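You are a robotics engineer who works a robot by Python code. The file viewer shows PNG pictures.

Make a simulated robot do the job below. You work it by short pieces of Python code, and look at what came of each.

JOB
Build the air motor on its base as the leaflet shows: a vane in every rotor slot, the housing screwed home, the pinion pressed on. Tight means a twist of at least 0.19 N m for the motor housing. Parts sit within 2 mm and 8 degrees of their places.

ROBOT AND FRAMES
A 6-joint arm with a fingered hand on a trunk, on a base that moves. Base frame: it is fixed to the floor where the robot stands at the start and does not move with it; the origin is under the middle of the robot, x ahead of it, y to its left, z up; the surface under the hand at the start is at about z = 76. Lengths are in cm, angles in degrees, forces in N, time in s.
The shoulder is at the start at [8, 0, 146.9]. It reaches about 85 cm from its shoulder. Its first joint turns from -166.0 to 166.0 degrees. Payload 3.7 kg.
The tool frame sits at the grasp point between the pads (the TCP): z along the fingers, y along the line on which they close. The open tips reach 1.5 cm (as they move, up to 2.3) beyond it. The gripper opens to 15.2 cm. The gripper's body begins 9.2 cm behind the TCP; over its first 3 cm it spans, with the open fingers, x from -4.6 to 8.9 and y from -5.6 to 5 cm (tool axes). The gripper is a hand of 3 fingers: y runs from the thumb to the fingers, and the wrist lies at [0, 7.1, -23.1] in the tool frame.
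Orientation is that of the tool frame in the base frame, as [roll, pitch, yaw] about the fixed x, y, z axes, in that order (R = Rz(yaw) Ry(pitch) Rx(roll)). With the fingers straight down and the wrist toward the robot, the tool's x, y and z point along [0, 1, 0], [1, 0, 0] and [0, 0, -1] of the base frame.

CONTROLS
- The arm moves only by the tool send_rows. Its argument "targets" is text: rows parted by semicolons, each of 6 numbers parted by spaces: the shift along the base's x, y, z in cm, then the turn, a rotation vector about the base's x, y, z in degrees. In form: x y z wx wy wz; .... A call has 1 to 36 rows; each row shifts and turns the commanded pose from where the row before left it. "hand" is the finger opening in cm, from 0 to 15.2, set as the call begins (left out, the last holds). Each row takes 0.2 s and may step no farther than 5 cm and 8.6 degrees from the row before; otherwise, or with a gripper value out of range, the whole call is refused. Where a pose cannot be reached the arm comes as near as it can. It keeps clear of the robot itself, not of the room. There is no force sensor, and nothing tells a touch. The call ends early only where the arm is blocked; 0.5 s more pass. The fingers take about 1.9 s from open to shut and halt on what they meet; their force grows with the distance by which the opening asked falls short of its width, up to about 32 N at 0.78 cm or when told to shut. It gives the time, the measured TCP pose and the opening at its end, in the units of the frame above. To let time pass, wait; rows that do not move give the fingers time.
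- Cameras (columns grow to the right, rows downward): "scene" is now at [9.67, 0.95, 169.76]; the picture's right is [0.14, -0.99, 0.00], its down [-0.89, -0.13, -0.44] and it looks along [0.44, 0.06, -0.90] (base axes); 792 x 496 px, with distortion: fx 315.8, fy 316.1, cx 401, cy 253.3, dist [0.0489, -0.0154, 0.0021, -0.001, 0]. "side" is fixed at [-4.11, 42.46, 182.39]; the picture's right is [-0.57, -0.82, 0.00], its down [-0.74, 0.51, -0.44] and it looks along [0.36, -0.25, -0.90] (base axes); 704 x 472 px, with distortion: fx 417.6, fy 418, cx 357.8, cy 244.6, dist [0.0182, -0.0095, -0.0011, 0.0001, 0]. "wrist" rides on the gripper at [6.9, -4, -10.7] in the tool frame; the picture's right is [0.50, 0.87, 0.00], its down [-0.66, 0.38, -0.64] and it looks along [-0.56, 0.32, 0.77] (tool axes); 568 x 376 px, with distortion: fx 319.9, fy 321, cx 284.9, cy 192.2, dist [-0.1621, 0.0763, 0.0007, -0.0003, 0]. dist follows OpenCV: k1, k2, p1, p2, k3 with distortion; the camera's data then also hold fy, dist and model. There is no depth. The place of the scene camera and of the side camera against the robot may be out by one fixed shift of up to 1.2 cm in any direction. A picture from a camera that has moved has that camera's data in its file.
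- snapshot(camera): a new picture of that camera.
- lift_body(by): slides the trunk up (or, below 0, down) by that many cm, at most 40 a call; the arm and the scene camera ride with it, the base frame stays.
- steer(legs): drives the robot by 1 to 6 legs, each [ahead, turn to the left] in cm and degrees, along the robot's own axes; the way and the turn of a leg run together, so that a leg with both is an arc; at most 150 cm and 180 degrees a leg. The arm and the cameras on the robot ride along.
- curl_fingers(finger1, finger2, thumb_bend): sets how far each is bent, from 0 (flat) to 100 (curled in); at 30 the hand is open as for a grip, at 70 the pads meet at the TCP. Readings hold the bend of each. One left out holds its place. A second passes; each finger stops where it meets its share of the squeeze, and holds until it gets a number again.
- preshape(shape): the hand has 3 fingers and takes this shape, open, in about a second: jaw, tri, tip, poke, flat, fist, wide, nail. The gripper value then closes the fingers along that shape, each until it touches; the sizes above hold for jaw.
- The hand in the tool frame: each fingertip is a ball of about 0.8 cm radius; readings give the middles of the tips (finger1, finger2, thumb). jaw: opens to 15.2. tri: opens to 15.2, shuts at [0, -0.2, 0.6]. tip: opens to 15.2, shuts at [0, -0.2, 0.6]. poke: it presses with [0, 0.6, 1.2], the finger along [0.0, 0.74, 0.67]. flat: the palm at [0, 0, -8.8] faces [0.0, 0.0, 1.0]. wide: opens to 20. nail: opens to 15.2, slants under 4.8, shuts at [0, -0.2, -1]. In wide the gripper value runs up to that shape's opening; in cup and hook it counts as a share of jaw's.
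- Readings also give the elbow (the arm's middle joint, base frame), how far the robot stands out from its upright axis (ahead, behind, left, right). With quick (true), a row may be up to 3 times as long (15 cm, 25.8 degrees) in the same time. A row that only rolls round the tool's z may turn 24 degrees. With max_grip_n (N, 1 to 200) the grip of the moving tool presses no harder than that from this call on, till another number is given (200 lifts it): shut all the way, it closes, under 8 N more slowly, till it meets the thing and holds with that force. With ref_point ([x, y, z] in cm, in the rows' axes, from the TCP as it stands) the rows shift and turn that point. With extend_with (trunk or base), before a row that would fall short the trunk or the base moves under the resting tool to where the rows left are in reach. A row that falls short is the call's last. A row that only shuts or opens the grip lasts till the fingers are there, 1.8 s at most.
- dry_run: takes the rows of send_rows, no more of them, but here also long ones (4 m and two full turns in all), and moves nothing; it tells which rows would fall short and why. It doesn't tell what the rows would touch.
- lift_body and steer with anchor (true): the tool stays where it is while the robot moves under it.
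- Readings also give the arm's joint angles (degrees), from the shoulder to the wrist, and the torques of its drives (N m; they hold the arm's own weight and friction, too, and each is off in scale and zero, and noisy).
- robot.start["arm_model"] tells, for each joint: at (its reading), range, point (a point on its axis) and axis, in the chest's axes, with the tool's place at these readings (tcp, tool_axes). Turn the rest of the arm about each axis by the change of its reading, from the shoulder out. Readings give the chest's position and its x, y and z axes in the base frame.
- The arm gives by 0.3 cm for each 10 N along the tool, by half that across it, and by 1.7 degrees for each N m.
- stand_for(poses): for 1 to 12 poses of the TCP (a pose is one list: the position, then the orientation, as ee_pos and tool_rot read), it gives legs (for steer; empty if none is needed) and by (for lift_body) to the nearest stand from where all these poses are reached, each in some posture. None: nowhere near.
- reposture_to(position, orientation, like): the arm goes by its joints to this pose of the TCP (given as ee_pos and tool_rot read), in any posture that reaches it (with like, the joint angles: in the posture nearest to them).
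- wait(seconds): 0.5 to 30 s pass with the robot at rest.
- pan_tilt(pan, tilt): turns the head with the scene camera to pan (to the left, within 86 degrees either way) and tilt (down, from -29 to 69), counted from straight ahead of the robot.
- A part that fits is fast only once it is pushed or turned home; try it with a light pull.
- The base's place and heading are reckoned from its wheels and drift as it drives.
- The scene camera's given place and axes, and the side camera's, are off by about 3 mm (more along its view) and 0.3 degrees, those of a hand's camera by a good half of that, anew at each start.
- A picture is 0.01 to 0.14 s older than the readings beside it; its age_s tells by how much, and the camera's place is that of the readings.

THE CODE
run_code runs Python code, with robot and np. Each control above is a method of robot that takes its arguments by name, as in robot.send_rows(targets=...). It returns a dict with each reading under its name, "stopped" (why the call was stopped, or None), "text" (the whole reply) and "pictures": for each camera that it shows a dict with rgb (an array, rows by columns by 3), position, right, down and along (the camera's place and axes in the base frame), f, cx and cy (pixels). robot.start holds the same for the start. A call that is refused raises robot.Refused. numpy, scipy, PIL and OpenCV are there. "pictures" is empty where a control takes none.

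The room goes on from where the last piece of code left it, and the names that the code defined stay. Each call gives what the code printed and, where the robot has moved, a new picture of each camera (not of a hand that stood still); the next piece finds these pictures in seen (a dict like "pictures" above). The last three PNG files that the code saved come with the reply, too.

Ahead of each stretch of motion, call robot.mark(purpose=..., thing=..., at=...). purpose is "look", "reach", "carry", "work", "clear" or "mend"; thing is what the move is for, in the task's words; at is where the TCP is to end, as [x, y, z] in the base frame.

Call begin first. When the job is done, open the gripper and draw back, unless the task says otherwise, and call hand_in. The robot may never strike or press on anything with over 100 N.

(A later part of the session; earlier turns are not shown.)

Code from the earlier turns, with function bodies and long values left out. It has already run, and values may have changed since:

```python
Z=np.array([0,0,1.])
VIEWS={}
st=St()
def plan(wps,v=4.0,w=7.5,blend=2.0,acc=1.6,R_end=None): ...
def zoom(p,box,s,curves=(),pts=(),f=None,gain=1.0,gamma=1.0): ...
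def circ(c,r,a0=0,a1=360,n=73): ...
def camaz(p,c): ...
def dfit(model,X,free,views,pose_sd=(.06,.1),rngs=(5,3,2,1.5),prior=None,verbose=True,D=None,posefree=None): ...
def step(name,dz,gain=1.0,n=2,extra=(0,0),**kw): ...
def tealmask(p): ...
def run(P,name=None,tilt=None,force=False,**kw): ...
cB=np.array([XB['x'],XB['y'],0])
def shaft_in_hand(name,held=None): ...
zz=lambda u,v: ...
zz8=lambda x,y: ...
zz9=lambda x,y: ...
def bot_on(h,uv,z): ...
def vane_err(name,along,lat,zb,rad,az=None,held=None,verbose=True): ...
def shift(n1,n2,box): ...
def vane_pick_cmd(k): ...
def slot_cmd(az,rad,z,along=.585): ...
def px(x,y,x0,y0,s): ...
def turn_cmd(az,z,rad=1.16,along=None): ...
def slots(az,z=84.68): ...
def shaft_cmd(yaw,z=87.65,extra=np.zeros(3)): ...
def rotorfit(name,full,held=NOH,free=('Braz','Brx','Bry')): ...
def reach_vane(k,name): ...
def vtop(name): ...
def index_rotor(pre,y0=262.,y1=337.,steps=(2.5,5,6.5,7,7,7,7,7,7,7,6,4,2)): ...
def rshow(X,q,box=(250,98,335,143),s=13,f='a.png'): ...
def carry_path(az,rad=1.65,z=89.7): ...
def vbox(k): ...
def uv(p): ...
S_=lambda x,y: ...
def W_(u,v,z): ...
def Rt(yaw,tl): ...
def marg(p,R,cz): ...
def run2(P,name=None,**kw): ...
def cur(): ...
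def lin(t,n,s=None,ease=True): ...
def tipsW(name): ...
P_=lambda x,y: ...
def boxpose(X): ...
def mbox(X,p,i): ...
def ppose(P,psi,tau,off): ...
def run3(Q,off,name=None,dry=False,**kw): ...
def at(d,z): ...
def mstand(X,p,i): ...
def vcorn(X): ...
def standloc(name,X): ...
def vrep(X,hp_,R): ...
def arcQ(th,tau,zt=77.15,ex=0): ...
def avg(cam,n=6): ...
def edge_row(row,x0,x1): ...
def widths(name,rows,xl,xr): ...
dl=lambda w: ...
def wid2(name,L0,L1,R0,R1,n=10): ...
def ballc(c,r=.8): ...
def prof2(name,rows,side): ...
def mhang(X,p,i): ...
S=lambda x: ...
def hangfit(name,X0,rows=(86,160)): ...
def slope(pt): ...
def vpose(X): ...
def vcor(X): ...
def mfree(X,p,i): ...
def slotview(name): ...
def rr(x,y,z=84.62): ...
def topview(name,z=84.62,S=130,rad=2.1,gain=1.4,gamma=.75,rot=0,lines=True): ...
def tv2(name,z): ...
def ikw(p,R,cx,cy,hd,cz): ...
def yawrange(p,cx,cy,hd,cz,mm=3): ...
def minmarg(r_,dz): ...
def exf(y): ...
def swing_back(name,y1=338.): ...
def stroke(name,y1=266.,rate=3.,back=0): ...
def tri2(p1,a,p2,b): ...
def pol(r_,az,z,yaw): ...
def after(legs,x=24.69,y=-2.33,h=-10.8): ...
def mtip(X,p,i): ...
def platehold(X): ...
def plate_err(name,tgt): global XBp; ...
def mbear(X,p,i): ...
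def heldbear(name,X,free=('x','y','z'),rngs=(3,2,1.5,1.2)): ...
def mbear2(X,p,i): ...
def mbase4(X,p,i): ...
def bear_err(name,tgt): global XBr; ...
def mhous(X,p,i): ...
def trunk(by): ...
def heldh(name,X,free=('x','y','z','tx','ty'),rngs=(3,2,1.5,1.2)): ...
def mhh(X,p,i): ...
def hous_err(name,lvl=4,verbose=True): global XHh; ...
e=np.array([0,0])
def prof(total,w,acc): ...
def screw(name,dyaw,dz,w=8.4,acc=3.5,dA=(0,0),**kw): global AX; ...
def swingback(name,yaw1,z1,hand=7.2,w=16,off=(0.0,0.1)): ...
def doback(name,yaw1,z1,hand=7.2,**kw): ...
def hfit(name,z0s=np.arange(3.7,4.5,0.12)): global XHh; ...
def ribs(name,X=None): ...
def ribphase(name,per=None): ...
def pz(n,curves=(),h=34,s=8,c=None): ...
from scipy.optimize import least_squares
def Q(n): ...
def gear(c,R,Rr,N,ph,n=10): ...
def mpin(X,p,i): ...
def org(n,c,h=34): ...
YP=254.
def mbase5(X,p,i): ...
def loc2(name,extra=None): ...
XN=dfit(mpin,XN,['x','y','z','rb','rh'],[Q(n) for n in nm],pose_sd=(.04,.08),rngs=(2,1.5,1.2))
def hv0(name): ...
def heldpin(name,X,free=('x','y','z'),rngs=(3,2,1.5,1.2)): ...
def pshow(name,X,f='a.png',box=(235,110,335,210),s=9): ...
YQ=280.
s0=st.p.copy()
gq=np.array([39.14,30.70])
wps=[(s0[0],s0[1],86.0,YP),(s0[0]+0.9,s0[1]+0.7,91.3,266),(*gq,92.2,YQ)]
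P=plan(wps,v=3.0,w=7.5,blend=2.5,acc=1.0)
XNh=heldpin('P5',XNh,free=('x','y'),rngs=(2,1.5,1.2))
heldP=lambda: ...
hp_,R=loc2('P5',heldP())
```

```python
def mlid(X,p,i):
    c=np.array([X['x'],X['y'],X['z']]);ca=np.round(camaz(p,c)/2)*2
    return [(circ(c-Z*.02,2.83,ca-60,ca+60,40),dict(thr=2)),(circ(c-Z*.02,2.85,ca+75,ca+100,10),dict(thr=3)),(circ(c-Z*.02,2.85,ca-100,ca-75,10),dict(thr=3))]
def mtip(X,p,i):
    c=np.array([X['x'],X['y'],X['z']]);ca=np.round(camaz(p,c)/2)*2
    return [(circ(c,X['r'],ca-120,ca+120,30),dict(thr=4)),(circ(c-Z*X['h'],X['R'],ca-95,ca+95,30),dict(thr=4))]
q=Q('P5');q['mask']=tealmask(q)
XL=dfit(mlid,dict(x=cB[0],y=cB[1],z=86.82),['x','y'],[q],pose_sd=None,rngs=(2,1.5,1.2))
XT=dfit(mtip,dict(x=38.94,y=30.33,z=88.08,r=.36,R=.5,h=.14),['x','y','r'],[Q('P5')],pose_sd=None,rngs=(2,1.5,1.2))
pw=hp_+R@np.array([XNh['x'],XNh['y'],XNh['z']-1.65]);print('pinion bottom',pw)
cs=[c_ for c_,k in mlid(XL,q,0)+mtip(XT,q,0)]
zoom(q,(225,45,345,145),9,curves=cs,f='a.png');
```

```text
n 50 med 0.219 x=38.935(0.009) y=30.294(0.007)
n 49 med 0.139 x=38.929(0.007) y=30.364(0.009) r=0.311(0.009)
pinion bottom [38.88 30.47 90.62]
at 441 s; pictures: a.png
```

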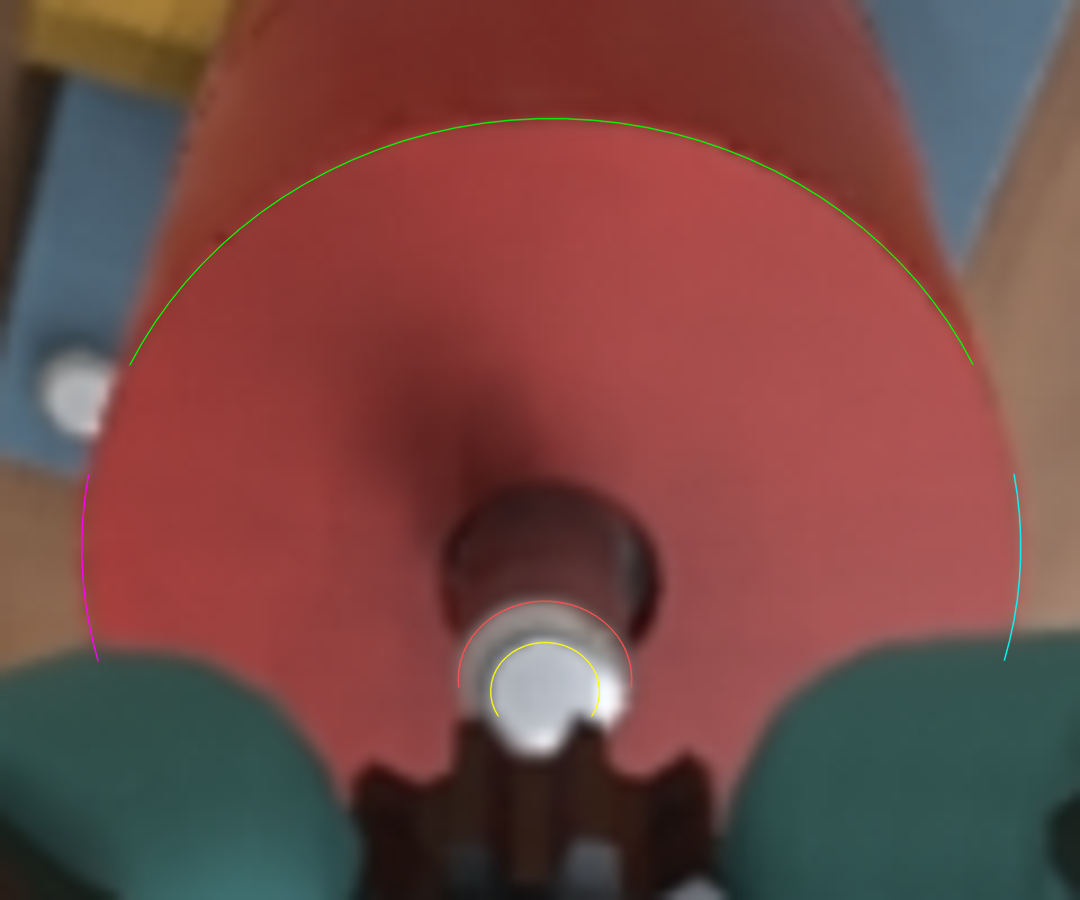

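```python
TS=np.array([38.93,30.345])
def pin_err(name,refit=True):
    global XNh,e
    if refit: XNh=heldpin(name,XNh,free=('x','y'),rngs=(1.5,1.2))
    hp_,R=loc2(name,heldP());q=Q(name);q['mask']=tealmask(q)
    L=dfit(mlid,dict(x=cB[0],y=cB[1],z=86.82),['x','y'],[q],pose_sd=None,rngs=(2,1.5,1.2))
    pw=hp_+R@np.array([XNh['x'],XNh['y'],XNh['z']-1.65]);dl=np.array([L['x']-XL['x'],L['y']-XL['y']])
    e=TS+dl*.7-pw[:2];print(' pinion bottom',np.round(pw,3),'lid shift',np.round(dl,3),'e',np.round(e,3));return pw
e=TS-pw[:2];ea=0
r=step('P6',-2.2,n=4)
pw=pin_err('P6')
zoom(VIEWS['P6'],(170,20,400,240),4,f='a.png');
```

```text
rows 4 min margin 24.0 at 0 end q [-102.09    5.85    0.     89.23  -39.44  -88.19 -100.11]
t 442.6 stop None ee [38.93, 30.32, 89.88] [180.0, 0.0, -80.0] w 2.21 | cmd [39.19 30.58 90.  ] 280.0
  q [-102.6, 5.3, 0.0, 90.1, -39.5, -88.8, -99.9] tq [-0.25, 6.01, -0.47, 3.09, -0.64, 0.15, -0.04] tips [[1.57, 1.04, 0.59], [-1.55, 0.83, 0.6], [0.04, -1.92, 0.6]] bend [65.0, 66.0, 64.0] chest [25.01, -2.45, 147.82] [24.69, -2.33, -10.8]
n 57 med 0.161 x=0.126(0.005) y=0.096(0.006)
n 115 med 0.087 
 D [[-0.03, 0.048, 0.127, 0.099, -0.021, 0.061]]
 hand [38.738, 30.414, 90.066] [ -0.02  -0.02 -80.04] minus cmd [-0.452, -0.165, 0.066] dyaw -0.04
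n 34 med 0.407 x=38.963(0.010) y=30.327(0.009)
 pinion bottom [38.85 30.31 88.45] lid shift [0.03 0.03] e [0.1  0.06]
at 443 s; pictures: scene, wrist, side, a.png
```

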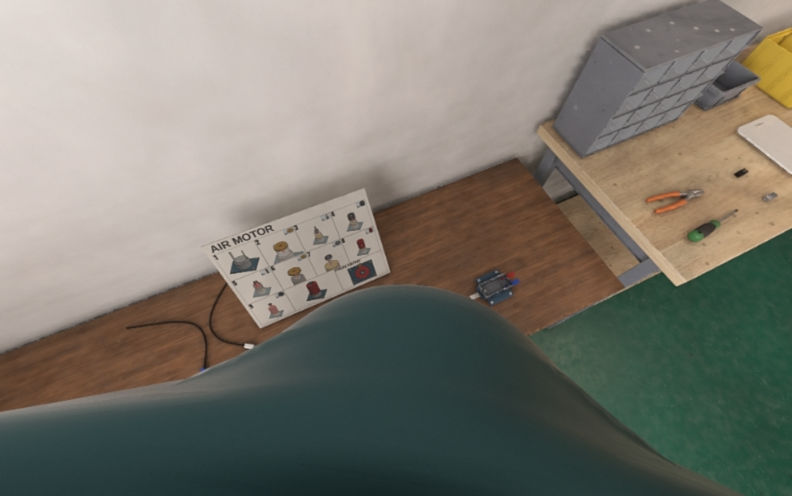

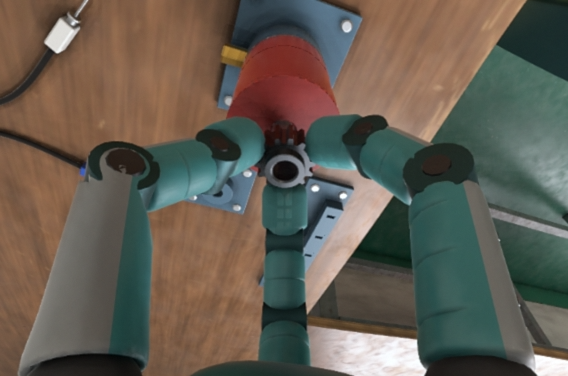

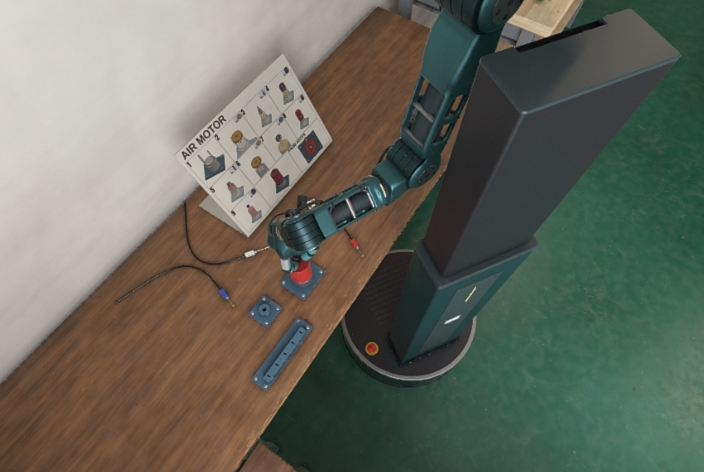

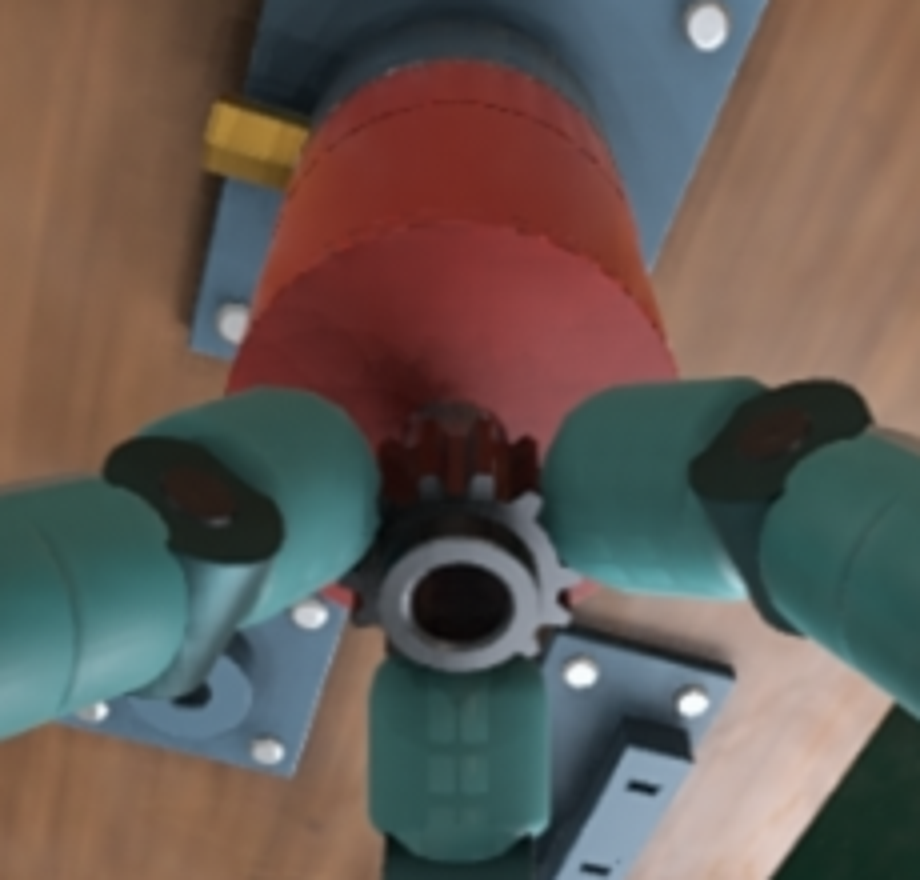

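```python
e=np.array([0.1,0.04])
r=step('P7',-0.4,n=3)
pw=pin_err('P7')
zoom(VIEWS['P7'],(170,20,400,240),4,f='a.png');
```

```text
rows 3 min margin 27.1 at 0 end q [-101.93    5.95    0.     88.23  -39.45  -87.4   -99.66]
t 443.7 stop None ee [38.92, 30.44, 89.63] [180.0, 0.0, -80.0] w 2.2 | cmd [39.29 30.62 89.6 ] 280.0
  q [-102.4, 5.5, 0.0, 89.0, -39.5, -87.9, -99.4] tq [-0.18, 6.45, -0.44, 3.14, -0.61, 0.11, -0.05] tips [[1.57, 1.04, 0.59], [-1.55, 0.83, 0.6], [0.04, -1.92, 0.6]] bend [65.0, 66.0, 64.0] chest [25.01, -2.44, 147.82] [24.69, -2.33, -10.8]
n 58 med 0.181 x=0.132(0.006) y=0.093(0.006)
n 123 med 0.081 
 D [[0.015, 0.056, 0.031, 0.037, -0.049, -0.035]]
 hand [38.88, 30.492, 89.619] [ -0.07   0.19 -80.06] minus cmd [-0.41, -0.127, 0.019] dyaw -0.06
n 31 med 0.285 x=38.987(0.010) y=30.285(0.008)
 pinion bottom [38.99 30.38 88.  ] lid shift [ 0.05 -0.01] e [-0.03 -0.04]
at 444 s; pictures: scene, wrist, side, a.png
```

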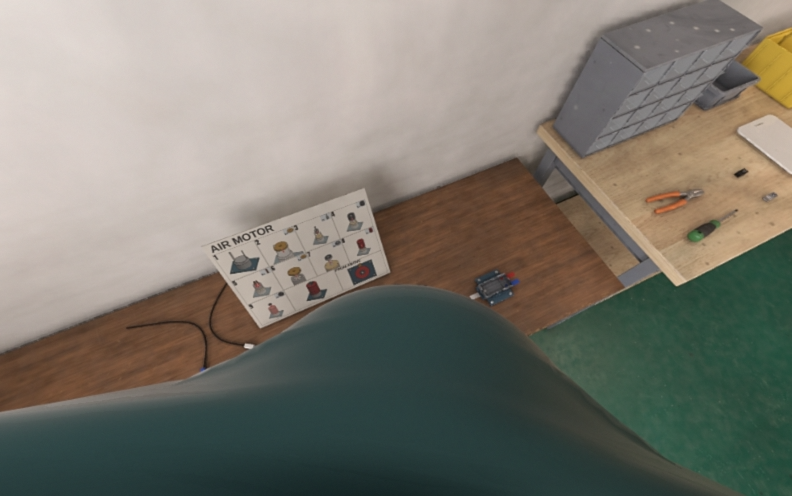

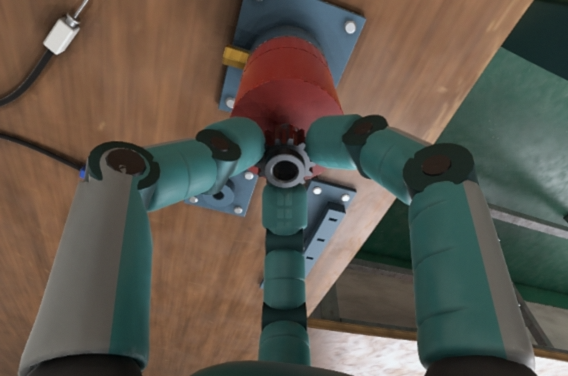

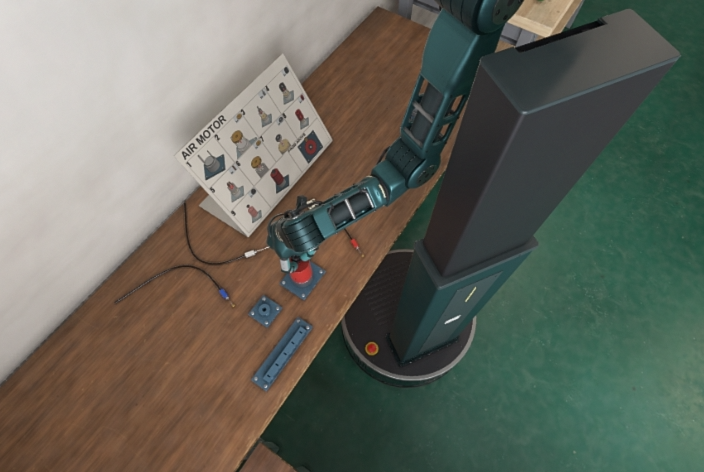

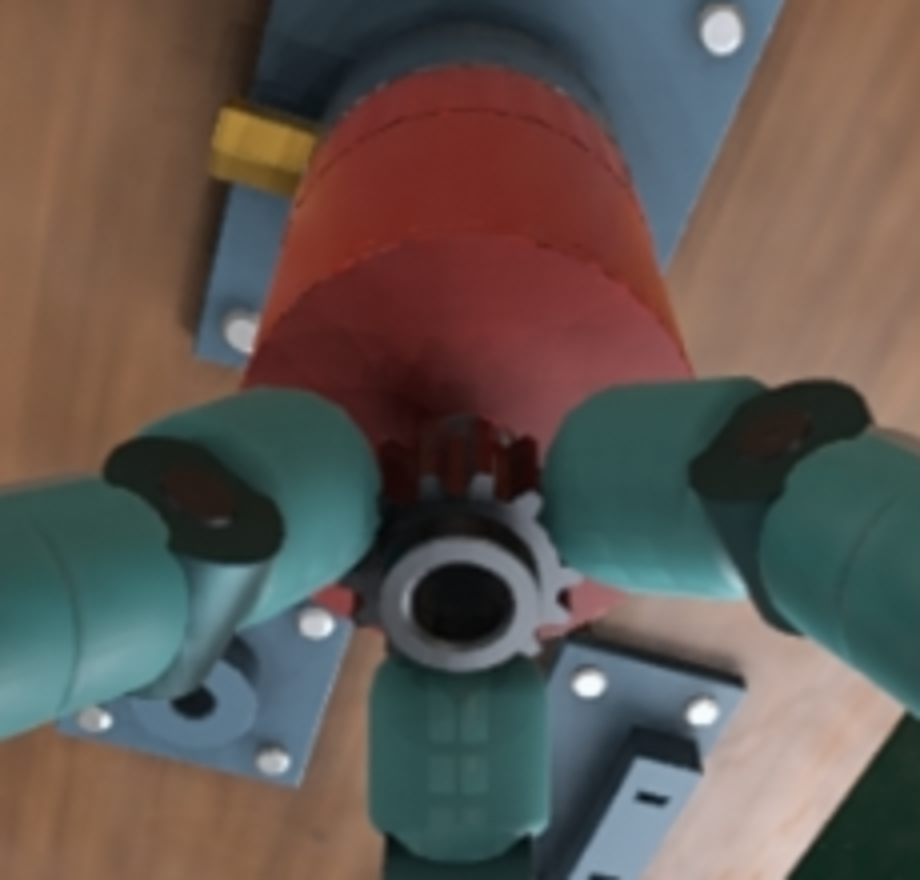

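```python
e=np.array([-0.03,-0.02])
r=step('P8',-0.5,n=3)
pw=pin_err('P8')
zoom(VIEWS['P8'],(200,60,370,220),5.5,f='a.png',gamma=.7);
```

```text
rows 3 min margin 27.9 at 0 end q [-101.98    5.96    0.     87.13  -39.49  -86.59  -98.93]
t 444.8 stop None ee [38.93, 30.3, 89.09] [180.0, 0.0, -80.1] w 2.21 | cmd [39.26 30.6  89.1 ] 280.0
  q [-102.4, 5.2, 0.0, 88.3, -39.5, -87.2, -98.8] tq [-0.22, 5.68, -0.44, 2.92, -0.64, 0.03, -0.1] tips [[1.59, 0.96, 0.55], [-1.55, 0.83, 0.6], [0.04, -1.92, 0.6]] bend [65.0, 66.0, 64.0] chest [25.01, -2.44, 147.82] [24.69, -2.33, -10.8]
n 57 med 0.178 x=0.119(0.006) y=0.096(0.006)
n 124 med 0.073 
 D [[0.024, 0.155, 0.025, 0.076, -0.033, -0.057]]
 hand [38.844, 30.335, 89.172] [ -0.     0.14 -80.07] minus cmd [-0.416, -0.264, 0.072] dyaw -0.07
n 28 med 0.261 x=38.941(0.011) y=30.315(0.012)
 pinion bottom [38.96 30.24 87.55] lid shift [0.01 0.02] e [-0.02  0.12]
at 445 s; pictures: scene, wrist, side, a.png
```

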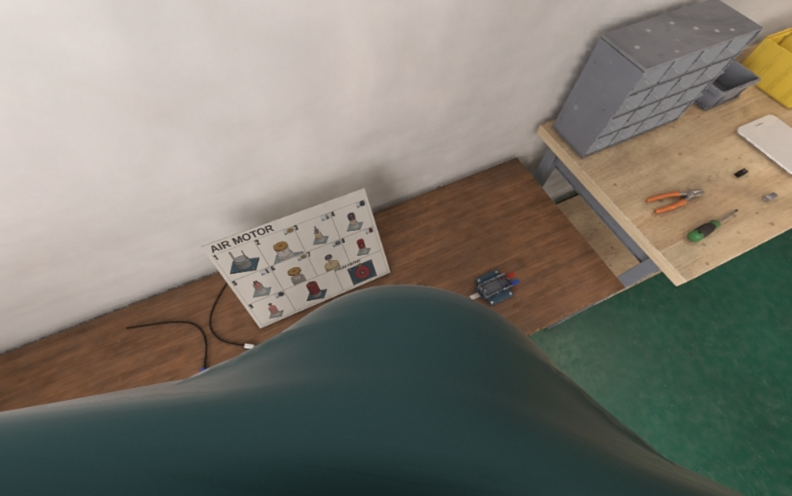

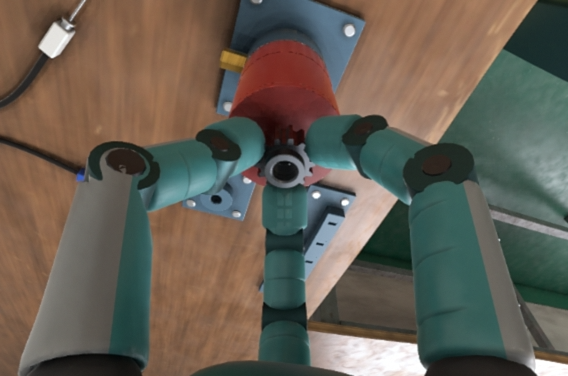

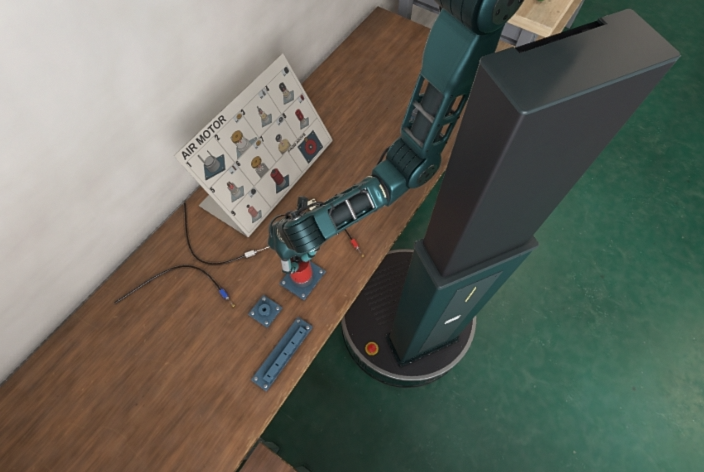

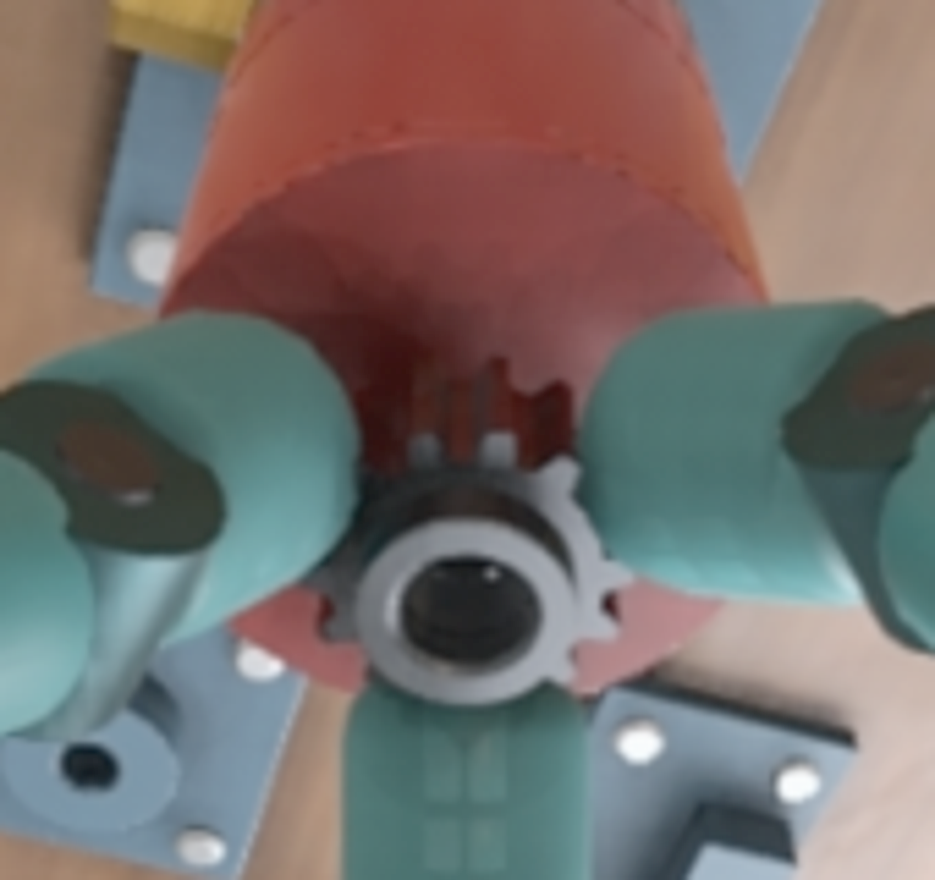

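```python
robot.mark(purpose='work',thing='pinion',at=[39.25,30.65,88.3])
e=np.array([-0.01,0.06])
r=step('P9',-0.55,n=3)
pw=pin_err('P9')
zoom(VIEWS['P9'],(200,60,370,220),5.5,f='a.png',gamma=.7);
```

```text
rows 3 min margin 28.7 at 0 end q [-101.99    6.15    0.     85.69  -39.55  -85.64  -98.12]
t 445.9 stop None ee [38.99, 30.4, 88.66] [180.0, 0.0, -80.0] w 2.25 | cmd [39.25 30.66 88.55] 280.0
  q [-102.4, 5.5, 0.0, 86.7, -39.5, -86.2, -98.0] tq [-0.24, 6.35, -0.63, 3.05, -0.66, 0.08, -0.04] tips [[1.63, 1.06, 0.5], [-1.55, 0.83, 0.6], [0.04, -1.92, 0.6]] bend [65.0, 66.0, 64.0] chest [25.0, -2.44, 147.82] [24.69, -2.33, -10.8]
n 57 med 0.163 x=0.111(0.006) y=0.081(0.006)
n 116 med 0.074 
 D [[0.075, 0.01, 0.079, 0.052, -0.001, 0.01]]
 hand [38.824, 30.423, 88.597] [  0.05   0.1  -80.05] minus cmd [-0.426, -0.236, 0.047] dyaw -0.05
n 28 med 0.353 x=38.942(0.010) y=30.260(0.009)
 pinion bottom [38.92 30.33 86.98] lid shift [ 0.01 -0.03] e [ 0.01 -0.01]
at 446 s; pictures: scene, wrist, side, a.png
```

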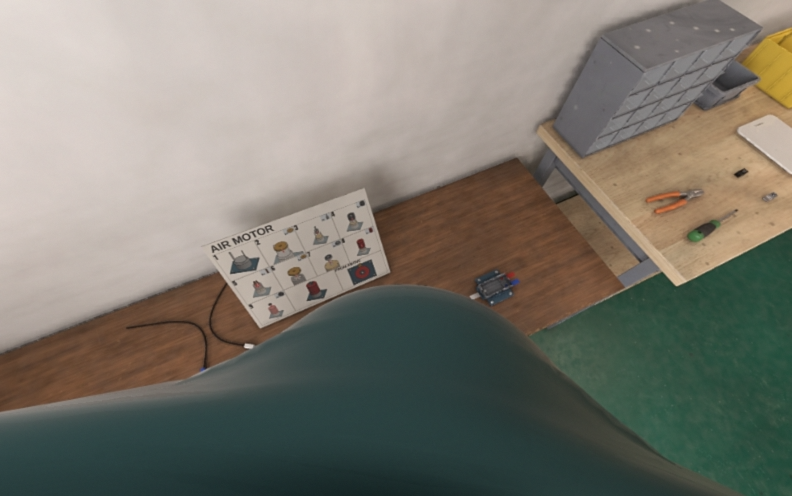

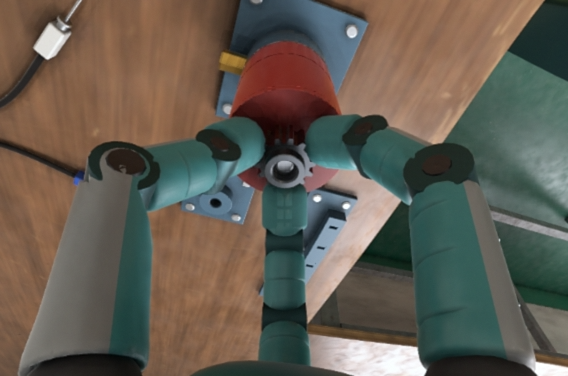

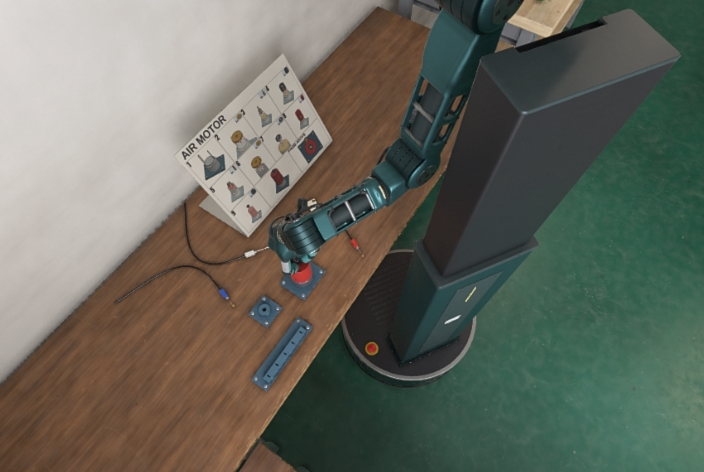

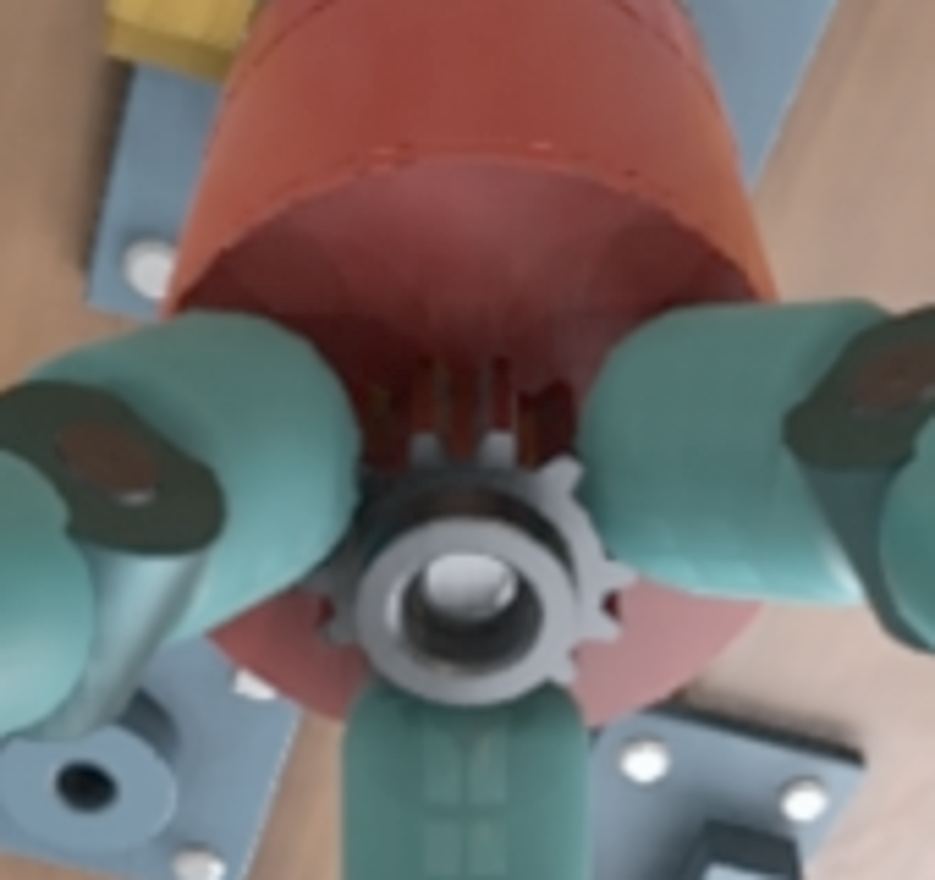

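```python
e=np.array([0,0])
r=step('P10',-0.45,n=3,hand=0,max_grip_n=20)
pw=pin_err('P10')
zoom(VIEWS['P10'],(200,60,370,220),5.5,f='a.png',gamma=.7);
```

```text
rows 3 min margin 29.6 at 0 end q [-101.98    6.24    0.     84.6   -39.6   -84.86  -97.48]
t 447.0 stop None ee [38.86, 30.48, 88.56] [-179.9, 0.3, -80.1] w 2.32 | cmd [39.25 30.66 88.1 ] 280.0
  q [-102.5, 5.6, 0.0, 86.1, -39.6, -85.7, -97.5] tq [-0.31, 4.24, -0.46, 1.8, -0.17, 0.19, 0.0] tips [[1.56, 0.86, 0.46], [-1.41, 0.76, 0.51], [0.01, -1.87, 0.48]] bend [65.0, 66.0, 64.0] chest [24.93, -2.46, 147.88] [24.69, -2.33, -10.8]
n 59 med 0.261 x=0.052(0.006) y=0.009(0.007)
n 121 med 0.064 
 D [[-0.067, -0.11, 0.011, -0.012, -0.036, -0.063]]
 hand [38.844, 30.46, 88.415] [  0.09   0.34 -80.07] minus cmd [-0.406, -0.199, 0.315] dyaw -0.07
n 34 med 0.218 x=38.925(0.009) y=30.254(0.007)
 pinion bottom [38.86 30.42 86.8 ] lid shift [-0.01 -0.04] e [ 0.06 -0.1 ]
at 447 s; pictures: scene, wrist, side, a.png
```

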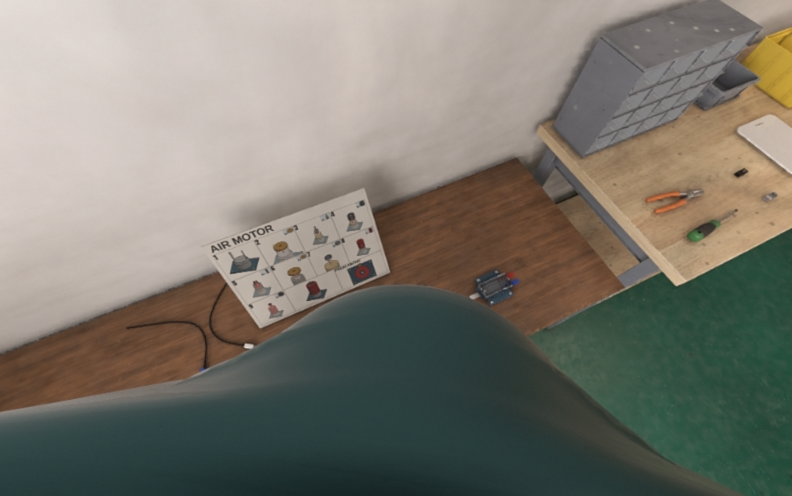

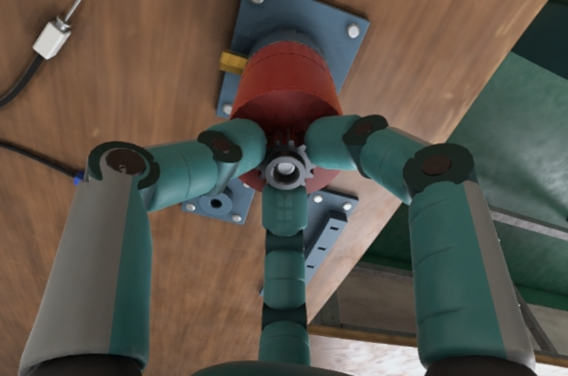

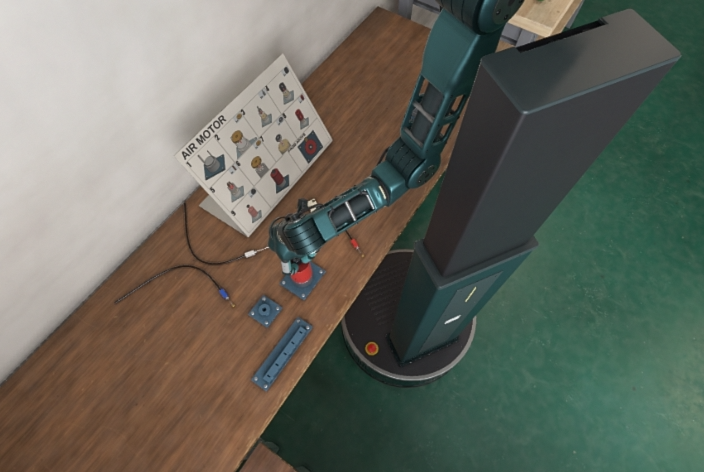

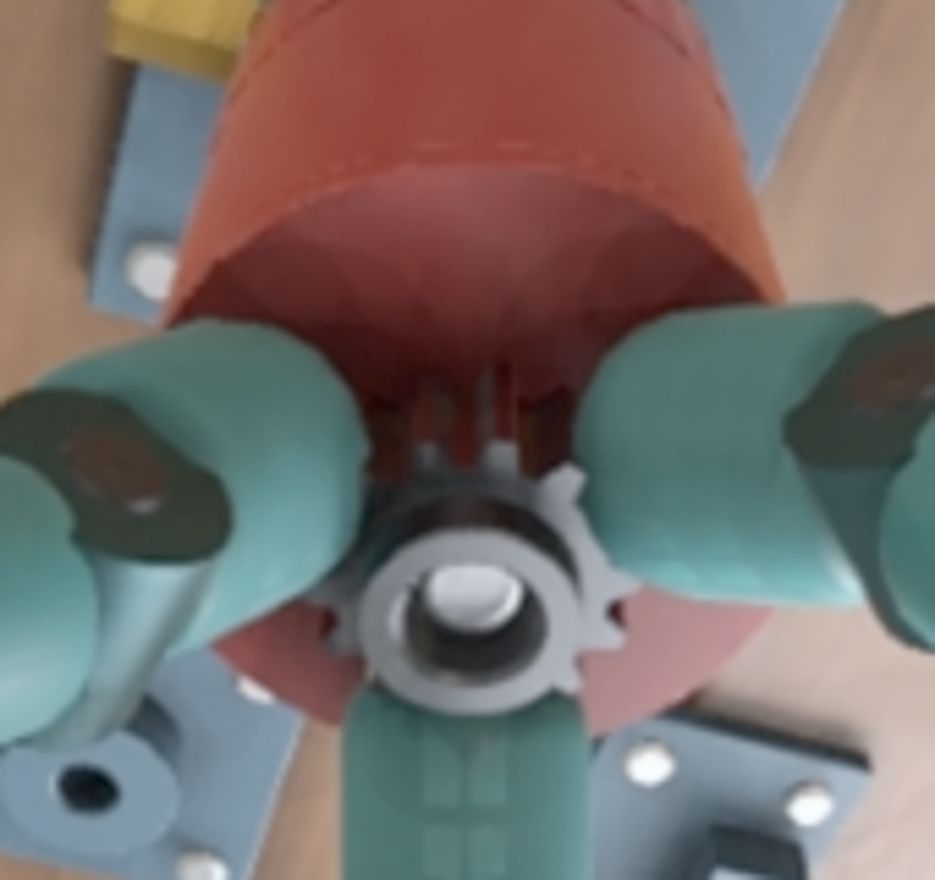

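```python
def depth(name):
    """shaft tip below the hub's top, from the picture, in the hand frame"""
    h=hv0(name);X=dict(XNh)
    s=least_squares(lambda v:[0],[0])
    def m(X,p,i):
        c=np.array([X['x'],X['y'],X['z']-X['d']]);return [(circ(c,X['rt'],30+125,30+235,16),dict(thr=5))]
    X=dfit(m,dict(X,d=0.5,rt=0.36),['d'],[h],pose_sd=None,rngs=(3,2,1.5),verbose=False);return X['d']
def pinz(name):
    global XNh
    p=VIEWS[name];hp_,R=loc2(name,heldP());q=Q(name)
    X=dfit(mpin,dict(XN,x=TS[0],y=TS[1]-.02,z=hp_[2]+XNh['z']),['z'],[q],pose_sd=None,rngs=(4,3,2),verbose=False)
    c0=R.T@(np.array([X['x'],X['y'],X['z']])-hp_);XNh=heldpin(name,dict(XNh,x=c0[0],y=c0[1],z=c0[2]),free=('x','y'),rngs=(2,1.5,1.2))
    print(name,'top z %.3f in hand %.3f depth %.3f'%(X['z'],c0[2],depth(name)))
pinz('P9');pinz('P10')
r=step('P11',-0.5,n=3,hand=0,max_grip_n=32)
XNh['z']+=.15;pinz('P11')
zoom(VIEWS['P11'],(200,60,370,220),5.5,f='a.png',gamma=.7);
```

```text
n 116 med 0.076 
 D [[0.073, 0.011, 0.081, 0.048, -0.005, 0.012]]
 hand [38.823, 30.424, 88.599] [  0.06   0.1  -80.05] minus cmd [-0.427, -0.235, 0.049] dyaw -0.05
n 57 med 0.153 x=0.115(0.006) y=0.084(0.006)
P9 top z 88.635 in hand 0.037 depth 0.492
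n 119 med 0.065 
 D [[-0.067, -0.11, 0.01, -0.012, -0.035, -0.062]]
 hand [38.844, 30.46, 88.415] [  0.09   0.34 -80.07] minus cmd [-0.406, -0.199, 0.315] dyaw -0.07
n 61 med 0.189 x=0.142(0.006) y=0.072(0.006)
P10 top z 88.591 in hand 0.176 depth 0.479
rows 3 min margin 30.6 at 0 end q [-101.77    6.18    0.     83.4   -39.65  -83.78  -96.86]
t 448.1 stop None ee [38.99, 30.41, 88.28] [-179.8, 0.4, -80.1] w 2.45 | cmd [39.31 30.56 87.6 ] 280.0
  q [-102.4, 5.7, 0.0, 85.6, -39.7, -85.3, -97.3] tq [-0.37, 2.43, -0.42, 0.4, 0.51, 0.44, 0.09] tips [[1.56, 0.86, 0.46], [-1.41, 0.76, 0.51], [0.01, -1.66, 0.4]] bend [65.0, 67.0, 64.0] chest [24.98, -2.58, 147.84] [24.69, -2.33, -10.8]
n 111 med 0.050 
 D [[0.03, 0.065, 0.004, 0.002, -0.039, -0.105]]
 hand [38.891, 30.465, 88.291] [  0.18   0.49 -80.06] minus cmd [-0.418, -0.091, 0.691] dyaw -0.06
n 60 med 0.134 x=0.136(0.005) y=0.023(0.005)
P11 top z 88.610 in hand 0.319 depth 0.502
at 448 s; pictures: scene, wrist, side, a.png
```

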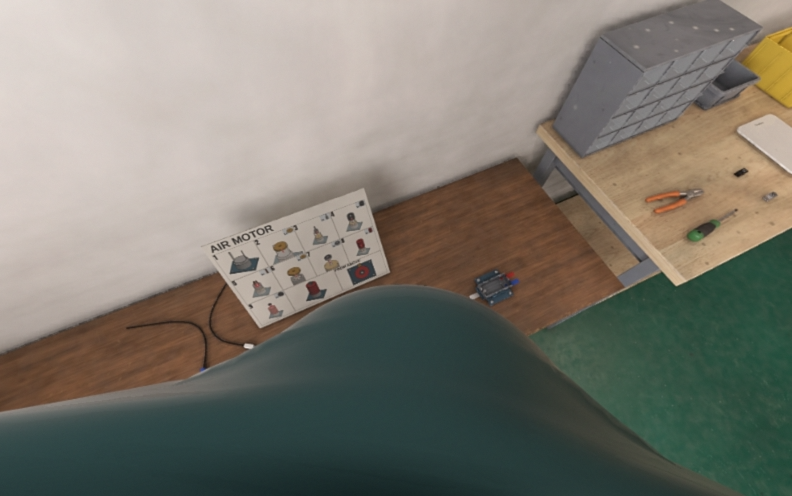

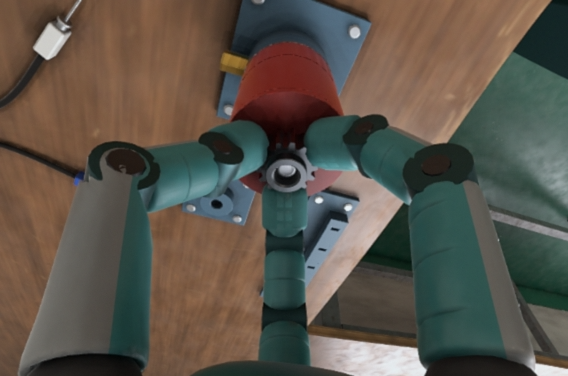

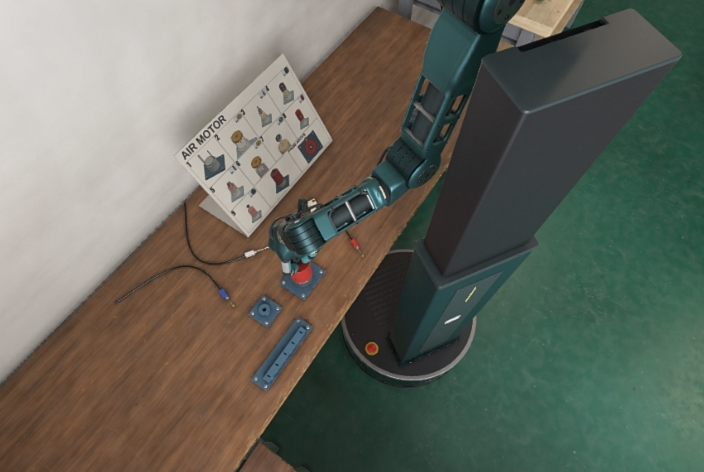

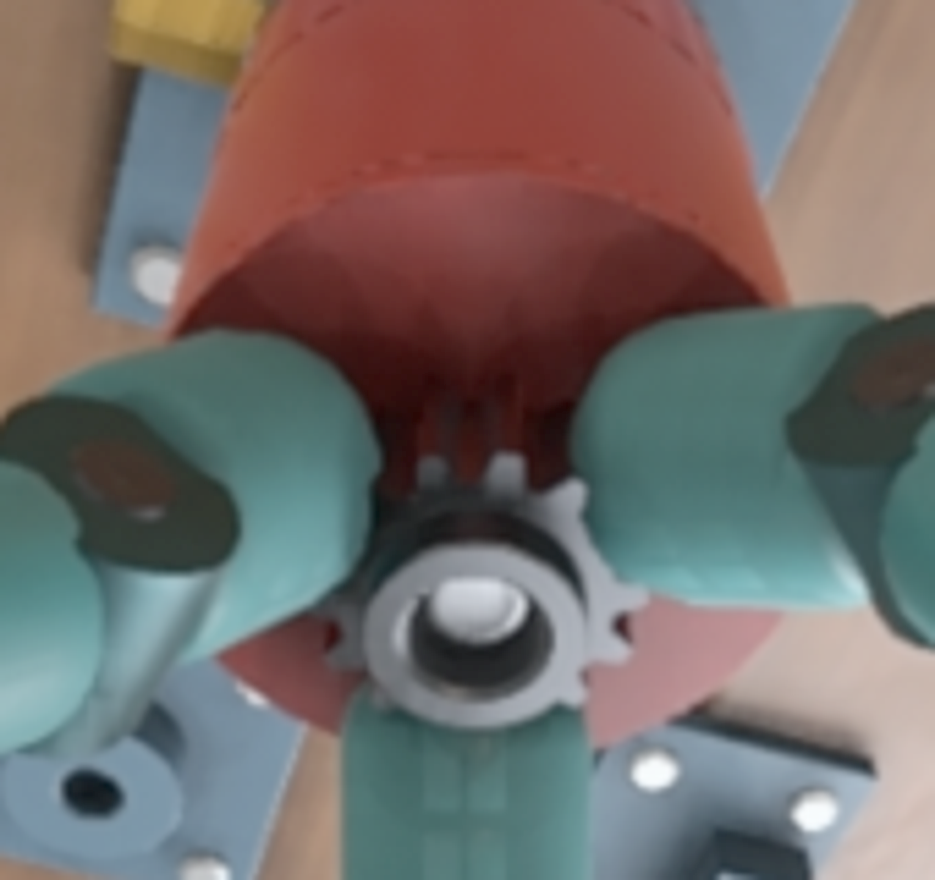

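```python
e=np.array([-0.06,0.08])
r=step('P12',1.35,n=5,hand=0,max_grip_n=14)
XNh['z']=0.0;pinz('P12')
zoom(VIEWS['P12'],(200,60,370,220),5.5,f='a.png',gamma=.7);
```

```text
rows 5 min margin 28.8 at 4 end q [-101.98    6.2     0.     86.34  -39.48  -86.23  -98.63]
t 449.6 stop None ee [39.12, 30.46, 88.67] [179.9, -0.1, -80.1] w 2.3 | cmd [39.25 30.64 88.95] 280.0
  q [-102.4, 5.5, 0.0, 87.0, -39.5, -86.5, -98.2] tq [-0.16, 8.41, -0.46, 4.01, -1.18, 0.27, -0.03] tips [[1.56, 0.86, 0.46], [-1.52, 0.74, 0.6], [0.11, -1.82, 0.52]] bend [65.0, 66.0, 64.0] chest [24.9, -2.29, 147.71] [24.69, -2.33, -10.8]
n 119 med 0.078 
 D [[0.022, -0.05, 0.037, 0.06, -0.04, -0.022]]
 hand [38.858, 30.463, 88.715] [ -0.1    0.01 -80.06] minus cmd [-0.391, -0.173, -0.235] dyaw -0.06
n 59 med 0.119 x=0.128(0.006) y=0.070(0.005)
P12 top z 88.764 in hand 0.049 depth 0.502
at 450 s; pictures: scene, wrist, side, a.png
```

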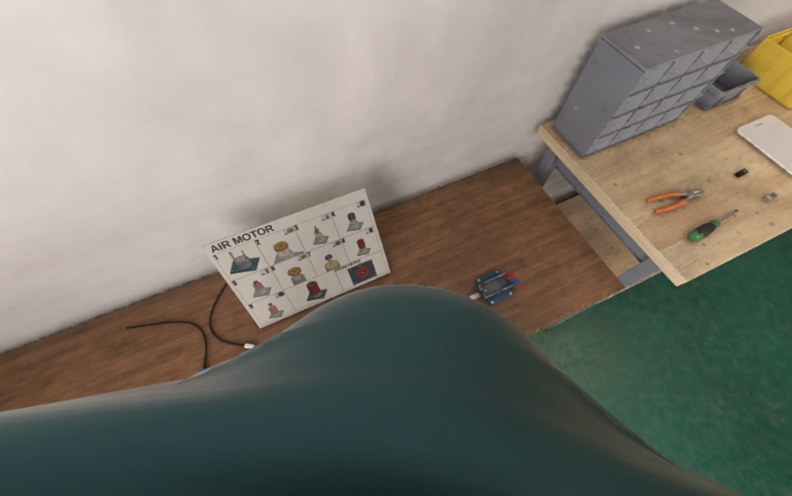

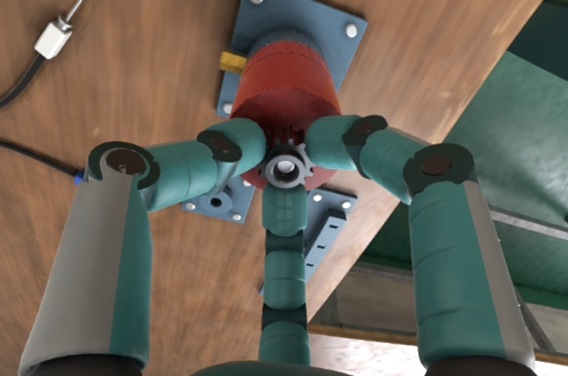

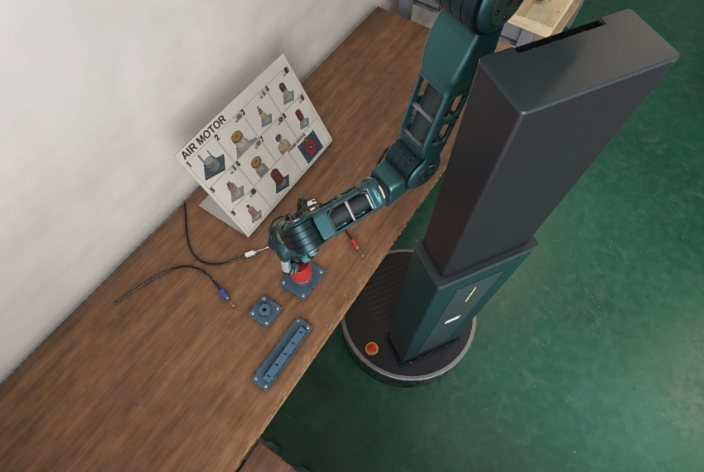

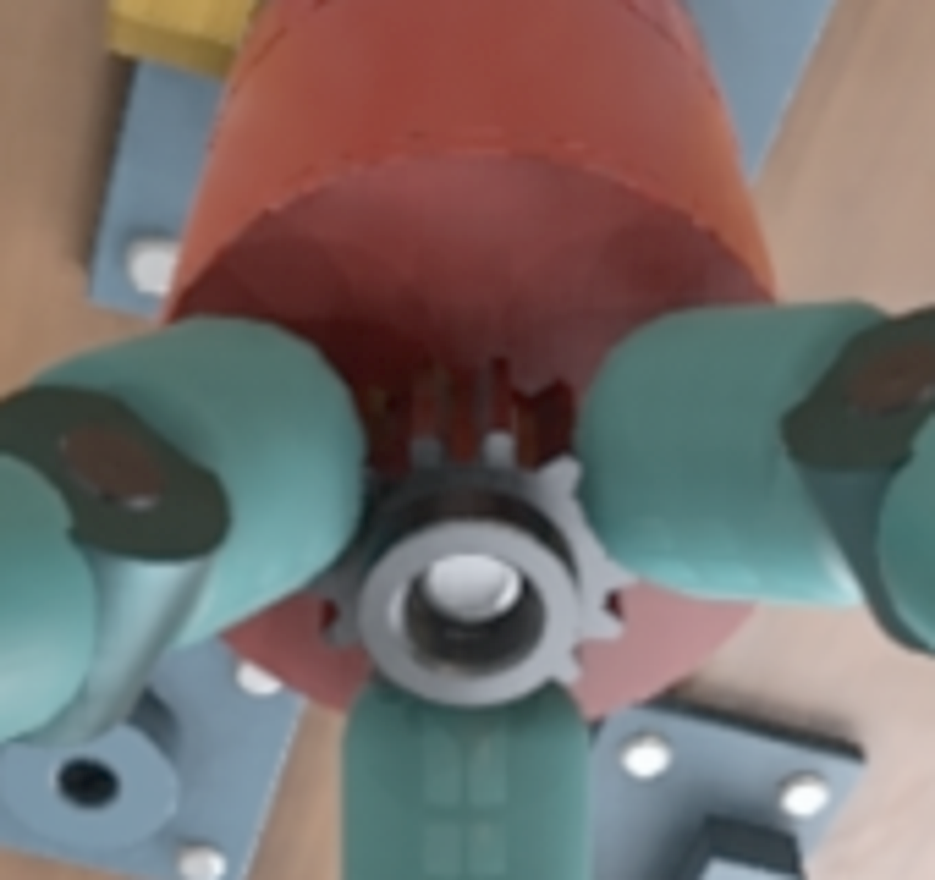

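```python
x,y=st.p[:2]
P=np.array([[x,y,z,YQ] for z in(88.7,88.7,89.3,90.2,90.6)])
r=run(P,'P13',hand=3.2)
XNh['z']=-2.0;pinz('P13')
zoom(VIEWS['P13'],(200,40,370,200),5.5,f='a.png',gamma=.7);
```

```text
rows 5 min margin 25.7 at 4 end q [-101.8     5.66    0.     91.05  -39.4   -89.25 -101.34]
t 451.0 stop None ee [38.96, 30.36, 90.6] [180.0, 0.1, -80.0] w 3.19 | cmd [39.25 30.64 90.6 ] 280.0
  q [-102.5, 5.3, 0.0, 91.5, -39.4, -89.8, -100.8] tq [-0.22, 6.29, -0.48, 2.61, -0.6, 0.22, -0.02] tips [[2.08, 1.19, 0.66], [-2.0, 1.23, 0.58], [0.02, -2.45, 0.55]] bend [62.0, 62.0, 62.0] chest [25.03, -2.29, 147.72] [24.69, -2.33, -10.8]
n 120 med 0.083 
 D [[0.1, -0.077, 0.087, 0.015, -0.051, -0.021]]
 hand [38.799, 30.423, 90.684] [ -0.06   0.19 -80.09] minus cmd [-0.45, -0.213, 0.084] dyaw -0.09
n 52 med 0.277 x=0.085(0.008) y=0.149(0.007)
P13 top z 88.653 in hand -2.030 depth 0.495
at 451 s; pictures: scene, wrist, side, a.png
```

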